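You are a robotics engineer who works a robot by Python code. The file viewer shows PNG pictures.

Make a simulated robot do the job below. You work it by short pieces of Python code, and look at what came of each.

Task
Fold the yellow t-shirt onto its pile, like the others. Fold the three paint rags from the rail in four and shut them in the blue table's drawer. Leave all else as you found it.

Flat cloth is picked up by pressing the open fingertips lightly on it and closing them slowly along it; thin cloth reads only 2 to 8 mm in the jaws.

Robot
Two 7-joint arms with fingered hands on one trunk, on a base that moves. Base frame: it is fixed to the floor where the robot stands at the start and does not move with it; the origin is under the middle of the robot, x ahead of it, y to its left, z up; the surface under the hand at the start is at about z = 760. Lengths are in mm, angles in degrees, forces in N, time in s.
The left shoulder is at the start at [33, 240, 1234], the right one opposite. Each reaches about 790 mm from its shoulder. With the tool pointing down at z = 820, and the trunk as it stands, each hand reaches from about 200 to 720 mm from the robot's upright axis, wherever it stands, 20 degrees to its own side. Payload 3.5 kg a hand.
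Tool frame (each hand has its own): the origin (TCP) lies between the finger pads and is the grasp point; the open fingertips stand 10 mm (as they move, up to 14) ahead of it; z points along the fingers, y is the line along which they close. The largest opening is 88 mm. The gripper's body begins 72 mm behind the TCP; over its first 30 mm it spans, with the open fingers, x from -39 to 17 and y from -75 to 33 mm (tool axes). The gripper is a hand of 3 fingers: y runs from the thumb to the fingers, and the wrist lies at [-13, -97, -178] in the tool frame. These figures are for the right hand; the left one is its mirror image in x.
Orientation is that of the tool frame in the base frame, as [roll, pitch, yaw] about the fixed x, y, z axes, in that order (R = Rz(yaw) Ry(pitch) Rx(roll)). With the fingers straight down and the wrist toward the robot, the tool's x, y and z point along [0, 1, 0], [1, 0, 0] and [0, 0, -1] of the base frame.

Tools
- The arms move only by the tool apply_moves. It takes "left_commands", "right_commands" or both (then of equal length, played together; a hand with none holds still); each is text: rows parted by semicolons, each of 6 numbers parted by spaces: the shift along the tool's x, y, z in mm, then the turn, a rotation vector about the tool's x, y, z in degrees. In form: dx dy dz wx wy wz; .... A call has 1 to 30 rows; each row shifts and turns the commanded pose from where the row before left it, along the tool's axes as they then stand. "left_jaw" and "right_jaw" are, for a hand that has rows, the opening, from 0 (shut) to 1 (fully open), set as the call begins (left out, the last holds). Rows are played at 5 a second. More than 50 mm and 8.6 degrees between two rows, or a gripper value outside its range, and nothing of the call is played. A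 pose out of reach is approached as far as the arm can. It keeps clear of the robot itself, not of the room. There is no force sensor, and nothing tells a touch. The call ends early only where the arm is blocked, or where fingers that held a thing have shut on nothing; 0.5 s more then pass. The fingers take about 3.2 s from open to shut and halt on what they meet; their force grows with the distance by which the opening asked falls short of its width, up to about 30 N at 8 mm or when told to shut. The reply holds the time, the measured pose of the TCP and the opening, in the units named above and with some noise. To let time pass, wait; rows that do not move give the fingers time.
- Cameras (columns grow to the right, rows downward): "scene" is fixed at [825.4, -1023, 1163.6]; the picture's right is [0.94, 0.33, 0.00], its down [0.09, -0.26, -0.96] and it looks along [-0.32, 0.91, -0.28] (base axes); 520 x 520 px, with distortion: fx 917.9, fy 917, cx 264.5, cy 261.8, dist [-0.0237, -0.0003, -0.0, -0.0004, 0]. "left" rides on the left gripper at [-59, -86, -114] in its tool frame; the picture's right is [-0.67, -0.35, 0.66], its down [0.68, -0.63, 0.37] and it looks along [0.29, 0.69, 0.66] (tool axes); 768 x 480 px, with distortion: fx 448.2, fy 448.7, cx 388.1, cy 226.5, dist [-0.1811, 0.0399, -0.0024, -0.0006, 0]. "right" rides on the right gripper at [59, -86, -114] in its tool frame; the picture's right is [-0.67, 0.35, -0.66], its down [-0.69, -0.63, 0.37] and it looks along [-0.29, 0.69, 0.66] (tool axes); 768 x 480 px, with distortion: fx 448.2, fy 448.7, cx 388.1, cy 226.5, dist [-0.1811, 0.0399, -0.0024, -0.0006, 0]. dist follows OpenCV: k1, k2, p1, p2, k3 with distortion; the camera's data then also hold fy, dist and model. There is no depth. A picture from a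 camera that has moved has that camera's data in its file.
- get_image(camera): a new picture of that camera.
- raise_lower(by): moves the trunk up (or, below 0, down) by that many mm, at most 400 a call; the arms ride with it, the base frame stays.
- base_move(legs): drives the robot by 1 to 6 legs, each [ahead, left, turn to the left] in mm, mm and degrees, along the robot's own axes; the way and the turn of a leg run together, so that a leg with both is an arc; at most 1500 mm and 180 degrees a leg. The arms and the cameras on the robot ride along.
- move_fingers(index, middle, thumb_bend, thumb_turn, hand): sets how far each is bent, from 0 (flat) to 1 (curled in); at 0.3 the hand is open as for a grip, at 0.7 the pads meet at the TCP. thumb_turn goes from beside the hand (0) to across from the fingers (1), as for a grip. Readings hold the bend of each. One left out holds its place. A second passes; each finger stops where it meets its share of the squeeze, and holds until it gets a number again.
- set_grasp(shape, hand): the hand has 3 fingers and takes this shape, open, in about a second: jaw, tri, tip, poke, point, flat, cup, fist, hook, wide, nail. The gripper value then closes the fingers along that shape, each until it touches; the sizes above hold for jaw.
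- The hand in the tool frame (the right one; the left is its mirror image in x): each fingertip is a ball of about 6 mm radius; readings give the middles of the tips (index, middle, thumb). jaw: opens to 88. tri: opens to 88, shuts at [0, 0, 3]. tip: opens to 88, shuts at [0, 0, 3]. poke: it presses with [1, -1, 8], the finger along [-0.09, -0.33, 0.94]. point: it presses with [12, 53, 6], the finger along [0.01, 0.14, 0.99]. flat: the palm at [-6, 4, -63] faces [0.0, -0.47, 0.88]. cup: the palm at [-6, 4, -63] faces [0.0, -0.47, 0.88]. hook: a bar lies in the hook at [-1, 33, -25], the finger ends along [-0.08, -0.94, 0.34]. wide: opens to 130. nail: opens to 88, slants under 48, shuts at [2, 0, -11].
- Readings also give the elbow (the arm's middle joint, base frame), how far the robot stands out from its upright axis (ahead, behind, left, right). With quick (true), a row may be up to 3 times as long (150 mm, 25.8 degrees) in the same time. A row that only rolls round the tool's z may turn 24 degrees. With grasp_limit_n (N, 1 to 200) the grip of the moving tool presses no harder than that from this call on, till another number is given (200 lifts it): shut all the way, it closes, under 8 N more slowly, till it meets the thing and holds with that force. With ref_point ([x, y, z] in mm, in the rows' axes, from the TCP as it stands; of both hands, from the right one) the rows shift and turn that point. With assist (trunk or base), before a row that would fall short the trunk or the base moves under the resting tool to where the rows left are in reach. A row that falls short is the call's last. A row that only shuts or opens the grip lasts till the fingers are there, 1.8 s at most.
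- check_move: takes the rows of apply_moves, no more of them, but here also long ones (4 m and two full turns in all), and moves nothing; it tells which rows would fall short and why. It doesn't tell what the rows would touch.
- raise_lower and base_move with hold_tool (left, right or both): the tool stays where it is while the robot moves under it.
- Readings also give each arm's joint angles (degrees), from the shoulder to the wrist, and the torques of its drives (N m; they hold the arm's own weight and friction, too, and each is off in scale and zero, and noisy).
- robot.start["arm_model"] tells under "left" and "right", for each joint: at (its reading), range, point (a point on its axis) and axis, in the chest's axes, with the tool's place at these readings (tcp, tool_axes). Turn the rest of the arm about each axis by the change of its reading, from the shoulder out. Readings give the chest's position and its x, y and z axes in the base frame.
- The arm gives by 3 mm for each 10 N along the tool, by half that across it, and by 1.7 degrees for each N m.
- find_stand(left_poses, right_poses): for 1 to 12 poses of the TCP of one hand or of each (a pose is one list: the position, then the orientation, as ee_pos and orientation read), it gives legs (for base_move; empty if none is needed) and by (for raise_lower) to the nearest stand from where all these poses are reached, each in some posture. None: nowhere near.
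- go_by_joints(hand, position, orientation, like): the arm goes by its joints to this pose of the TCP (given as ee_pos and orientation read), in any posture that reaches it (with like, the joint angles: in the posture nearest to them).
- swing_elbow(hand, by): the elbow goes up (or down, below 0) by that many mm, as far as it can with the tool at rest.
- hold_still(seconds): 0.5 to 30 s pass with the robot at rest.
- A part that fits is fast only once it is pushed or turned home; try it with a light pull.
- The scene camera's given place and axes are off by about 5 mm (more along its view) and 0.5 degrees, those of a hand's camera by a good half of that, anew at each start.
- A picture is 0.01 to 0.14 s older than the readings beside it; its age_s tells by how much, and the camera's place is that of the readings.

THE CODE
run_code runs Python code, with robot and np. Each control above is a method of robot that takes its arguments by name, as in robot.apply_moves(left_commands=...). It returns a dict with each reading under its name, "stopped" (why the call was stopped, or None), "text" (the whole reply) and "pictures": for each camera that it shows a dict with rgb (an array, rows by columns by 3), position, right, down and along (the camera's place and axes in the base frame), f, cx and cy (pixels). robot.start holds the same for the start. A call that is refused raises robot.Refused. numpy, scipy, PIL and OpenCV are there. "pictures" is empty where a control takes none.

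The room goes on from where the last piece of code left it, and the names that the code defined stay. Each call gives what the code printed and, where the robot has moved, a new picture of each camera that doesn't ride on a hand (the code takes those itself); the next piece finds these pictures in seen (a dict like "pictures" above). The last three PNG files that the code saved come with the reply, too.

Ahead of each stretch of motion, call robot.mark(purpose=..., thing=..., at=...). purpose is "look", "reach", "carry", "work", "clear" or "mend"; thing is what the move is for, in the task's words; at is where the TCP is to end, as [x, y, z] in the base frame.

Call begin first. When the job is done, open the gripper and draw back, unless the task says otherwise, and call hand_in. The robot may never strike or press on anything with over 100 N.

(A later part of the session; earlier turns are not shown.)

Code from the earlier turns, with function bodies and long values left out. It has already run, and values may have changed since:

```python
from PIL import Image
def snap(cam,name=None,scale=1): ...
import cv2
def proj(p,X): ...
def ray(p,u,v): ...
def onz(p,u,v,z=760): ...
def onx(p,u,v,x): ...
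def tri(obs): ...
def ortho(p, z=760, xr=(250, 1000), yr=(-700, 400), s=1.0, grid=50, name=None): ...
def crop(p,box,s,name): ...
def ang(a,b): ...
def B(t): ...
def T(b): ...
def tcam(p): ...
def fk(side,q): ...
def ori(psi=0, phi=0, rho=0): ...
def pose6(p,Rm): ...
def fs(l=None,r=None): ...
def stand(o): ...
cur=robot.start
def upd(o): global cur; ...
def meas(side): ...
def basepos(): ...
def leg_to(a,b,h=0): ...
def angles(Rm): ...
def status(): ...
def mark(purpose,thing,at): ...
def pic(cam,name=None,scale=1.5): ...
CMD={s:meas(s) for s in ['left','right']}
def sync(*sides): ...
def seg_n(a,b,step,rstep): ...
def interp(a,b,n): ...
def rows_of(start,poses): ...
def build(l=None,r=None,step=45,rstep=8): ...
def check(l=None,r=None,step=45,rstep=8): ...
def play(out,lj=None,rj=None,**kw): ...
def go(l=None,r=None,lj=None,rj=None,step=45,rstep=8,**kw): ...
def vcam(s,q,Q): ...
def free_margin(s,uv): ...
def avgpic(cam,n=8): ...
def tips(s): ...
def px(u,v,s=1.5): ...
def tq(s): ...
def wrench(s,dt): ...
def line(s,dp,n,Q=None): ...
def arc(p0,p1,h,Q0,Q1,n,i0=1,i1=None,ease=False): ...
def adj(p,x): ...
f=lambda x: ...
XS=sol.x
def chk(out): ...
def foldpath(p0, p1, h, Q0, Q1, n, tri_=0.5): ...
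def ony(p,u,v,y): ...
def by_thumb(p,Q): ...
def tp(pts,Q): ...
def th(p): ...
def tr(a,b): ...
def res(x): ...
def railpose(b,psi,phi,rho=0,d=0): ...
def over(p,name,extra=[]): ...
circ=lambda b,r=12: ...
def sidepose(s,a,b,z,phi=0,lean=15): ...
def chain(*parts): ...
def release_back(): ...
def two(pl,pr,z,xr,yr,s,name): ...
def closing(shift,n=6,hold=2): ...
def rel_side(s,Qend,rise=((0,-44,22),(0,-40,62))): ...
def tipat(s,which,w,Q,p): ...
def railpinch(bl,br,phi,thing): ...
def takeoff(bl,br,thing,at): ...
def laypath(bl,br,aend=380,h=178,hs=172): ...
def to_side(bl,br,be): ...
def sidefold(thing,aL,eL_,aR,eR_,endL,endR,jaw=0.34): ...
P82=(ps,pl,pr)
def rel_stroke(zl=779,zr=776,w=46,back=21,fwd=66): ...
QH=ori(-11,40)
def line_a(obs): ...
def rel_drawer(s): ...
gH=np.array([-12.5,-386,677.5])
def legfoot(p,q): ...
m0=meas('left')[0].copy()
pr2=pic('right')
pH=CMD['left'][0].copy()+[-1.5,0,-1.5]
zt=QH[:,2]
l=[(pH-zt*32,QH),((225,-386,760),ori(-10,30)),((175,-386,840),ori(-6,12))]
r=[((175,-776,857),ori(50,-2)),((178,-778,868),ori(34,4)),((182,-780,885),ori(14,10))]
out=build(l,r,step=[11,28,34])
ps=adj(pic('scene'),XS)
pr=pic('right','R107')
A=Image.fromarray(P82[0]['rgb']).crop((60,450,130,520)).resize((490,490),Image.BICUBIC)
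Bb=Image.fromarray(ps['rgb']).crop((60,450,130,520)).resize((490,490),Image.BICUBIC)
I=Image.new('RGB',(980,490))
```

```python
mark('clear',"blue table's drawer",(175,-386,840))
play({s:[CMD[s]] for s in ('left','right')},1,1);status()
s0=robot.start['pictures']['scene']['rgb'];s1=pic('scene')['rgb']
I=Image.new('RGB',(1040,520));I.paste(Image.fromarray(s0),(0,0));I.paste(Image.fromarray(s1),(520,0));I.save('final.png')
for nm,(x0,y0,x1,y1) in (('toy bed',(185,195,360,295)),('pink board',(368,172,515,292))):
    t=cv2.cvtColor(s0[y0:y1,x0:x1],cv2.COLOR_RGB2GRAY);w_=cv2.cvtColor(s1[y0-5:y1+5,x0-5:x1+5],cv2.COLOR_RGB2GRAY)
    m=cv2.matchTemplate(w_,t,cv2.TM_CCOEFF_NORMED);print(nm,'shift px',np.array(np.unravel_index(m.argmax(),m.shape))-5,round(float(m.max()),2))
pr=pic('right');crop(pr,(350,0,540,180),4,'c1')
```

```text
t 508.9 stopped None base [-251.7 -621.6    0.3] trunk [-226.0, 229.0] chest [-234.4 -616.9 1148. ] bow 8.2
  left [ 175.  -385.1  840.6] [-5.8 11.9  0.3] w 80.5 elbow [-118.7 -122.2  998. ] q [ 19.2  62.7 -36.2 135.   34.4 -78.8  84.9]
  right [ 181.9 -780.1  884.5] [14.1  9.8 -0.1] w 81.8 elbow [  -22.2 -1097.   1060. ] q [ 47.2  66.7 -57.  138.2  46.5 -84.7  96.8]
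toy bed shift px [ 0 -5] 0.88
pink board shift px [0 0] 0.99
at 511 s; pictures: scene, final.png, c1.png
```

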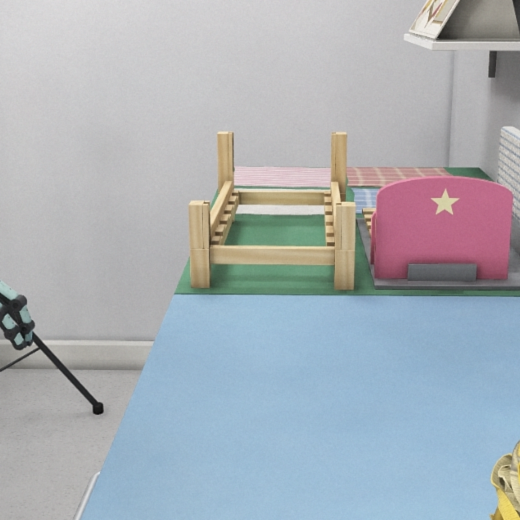

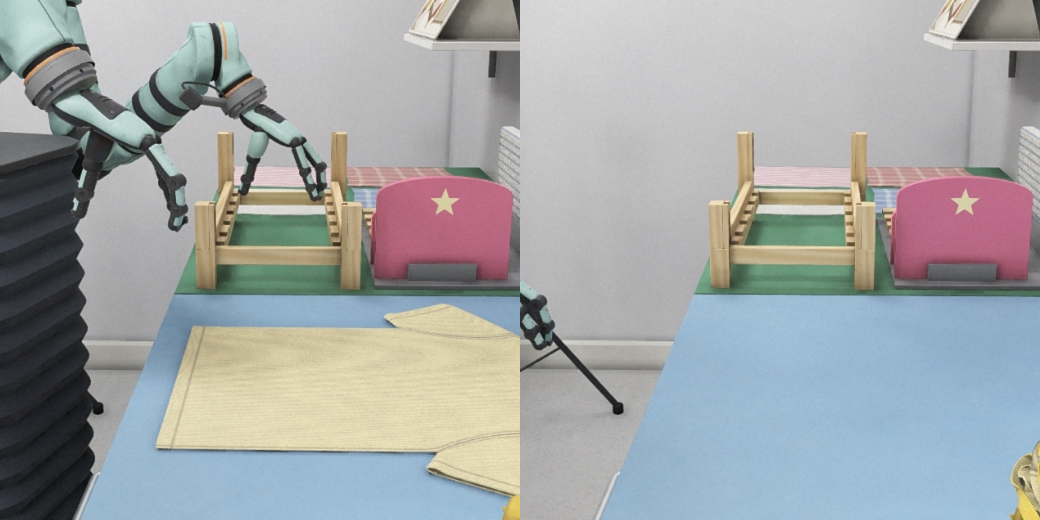

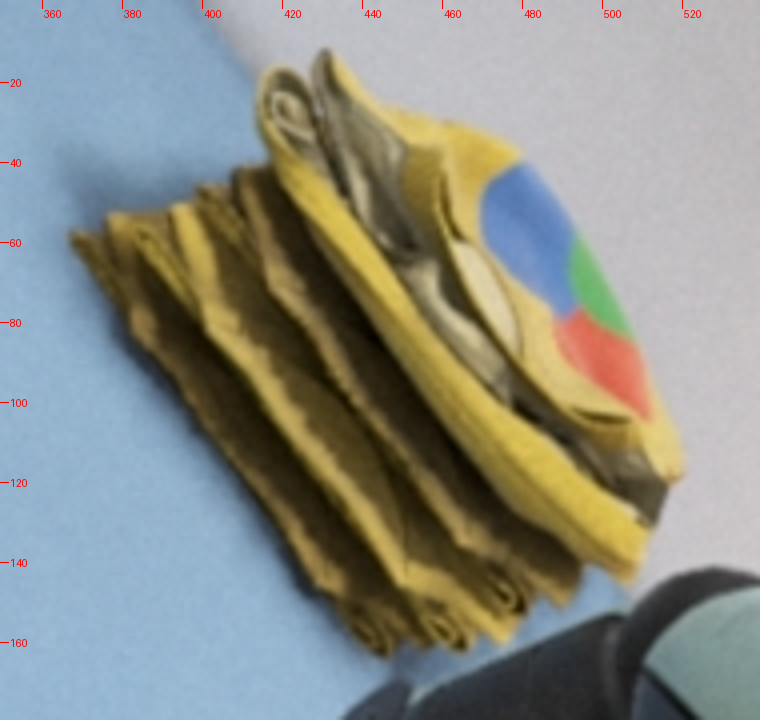

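```python
for nm,(x0,y0,x1,y1),dist in (('near left post',(194,205,218,292),1340),('near right post',(339,205,364,292),1340),('far left post',(215,128,237,165),1750),('far right post',(329,128,350,165),1750)):
    t=cv2.cvtColor(s0[y0:y1,x0:x1],cv2.COLOR_RGB2GRAY);w_=cv2.cvtColor(s1[y0-15:y1+15,x0-15:x1+15],cv2.COLOR_RGB2GRAY)
    m=cv2.matchTemplate(w_,t,cv2.TM_CCOEFF_NORMED);sh=np.array(np.unravel_index(m.argmax(),m.shape))-15
    print(nm,'px (row,col)',sh,'about mm',(sh*dist/917).round(),round(float(m.max()),2))
```

```text
near left post px (row,col) [ 0 -6] about mm [ 0. -9.] 0.92
near right post px (row,col) [ 0 -6] about mm [ 0. -9.] 0.92
far left post px (row,col) [0 0] about mm [0. 0.] 0.85
far right post px (row,col) [0 0] about mm [0. 0.] 0.91
at 511 s; pictures: none, as the robot has not moved
```

Request:
hand_in()

```text
Handed in.
```

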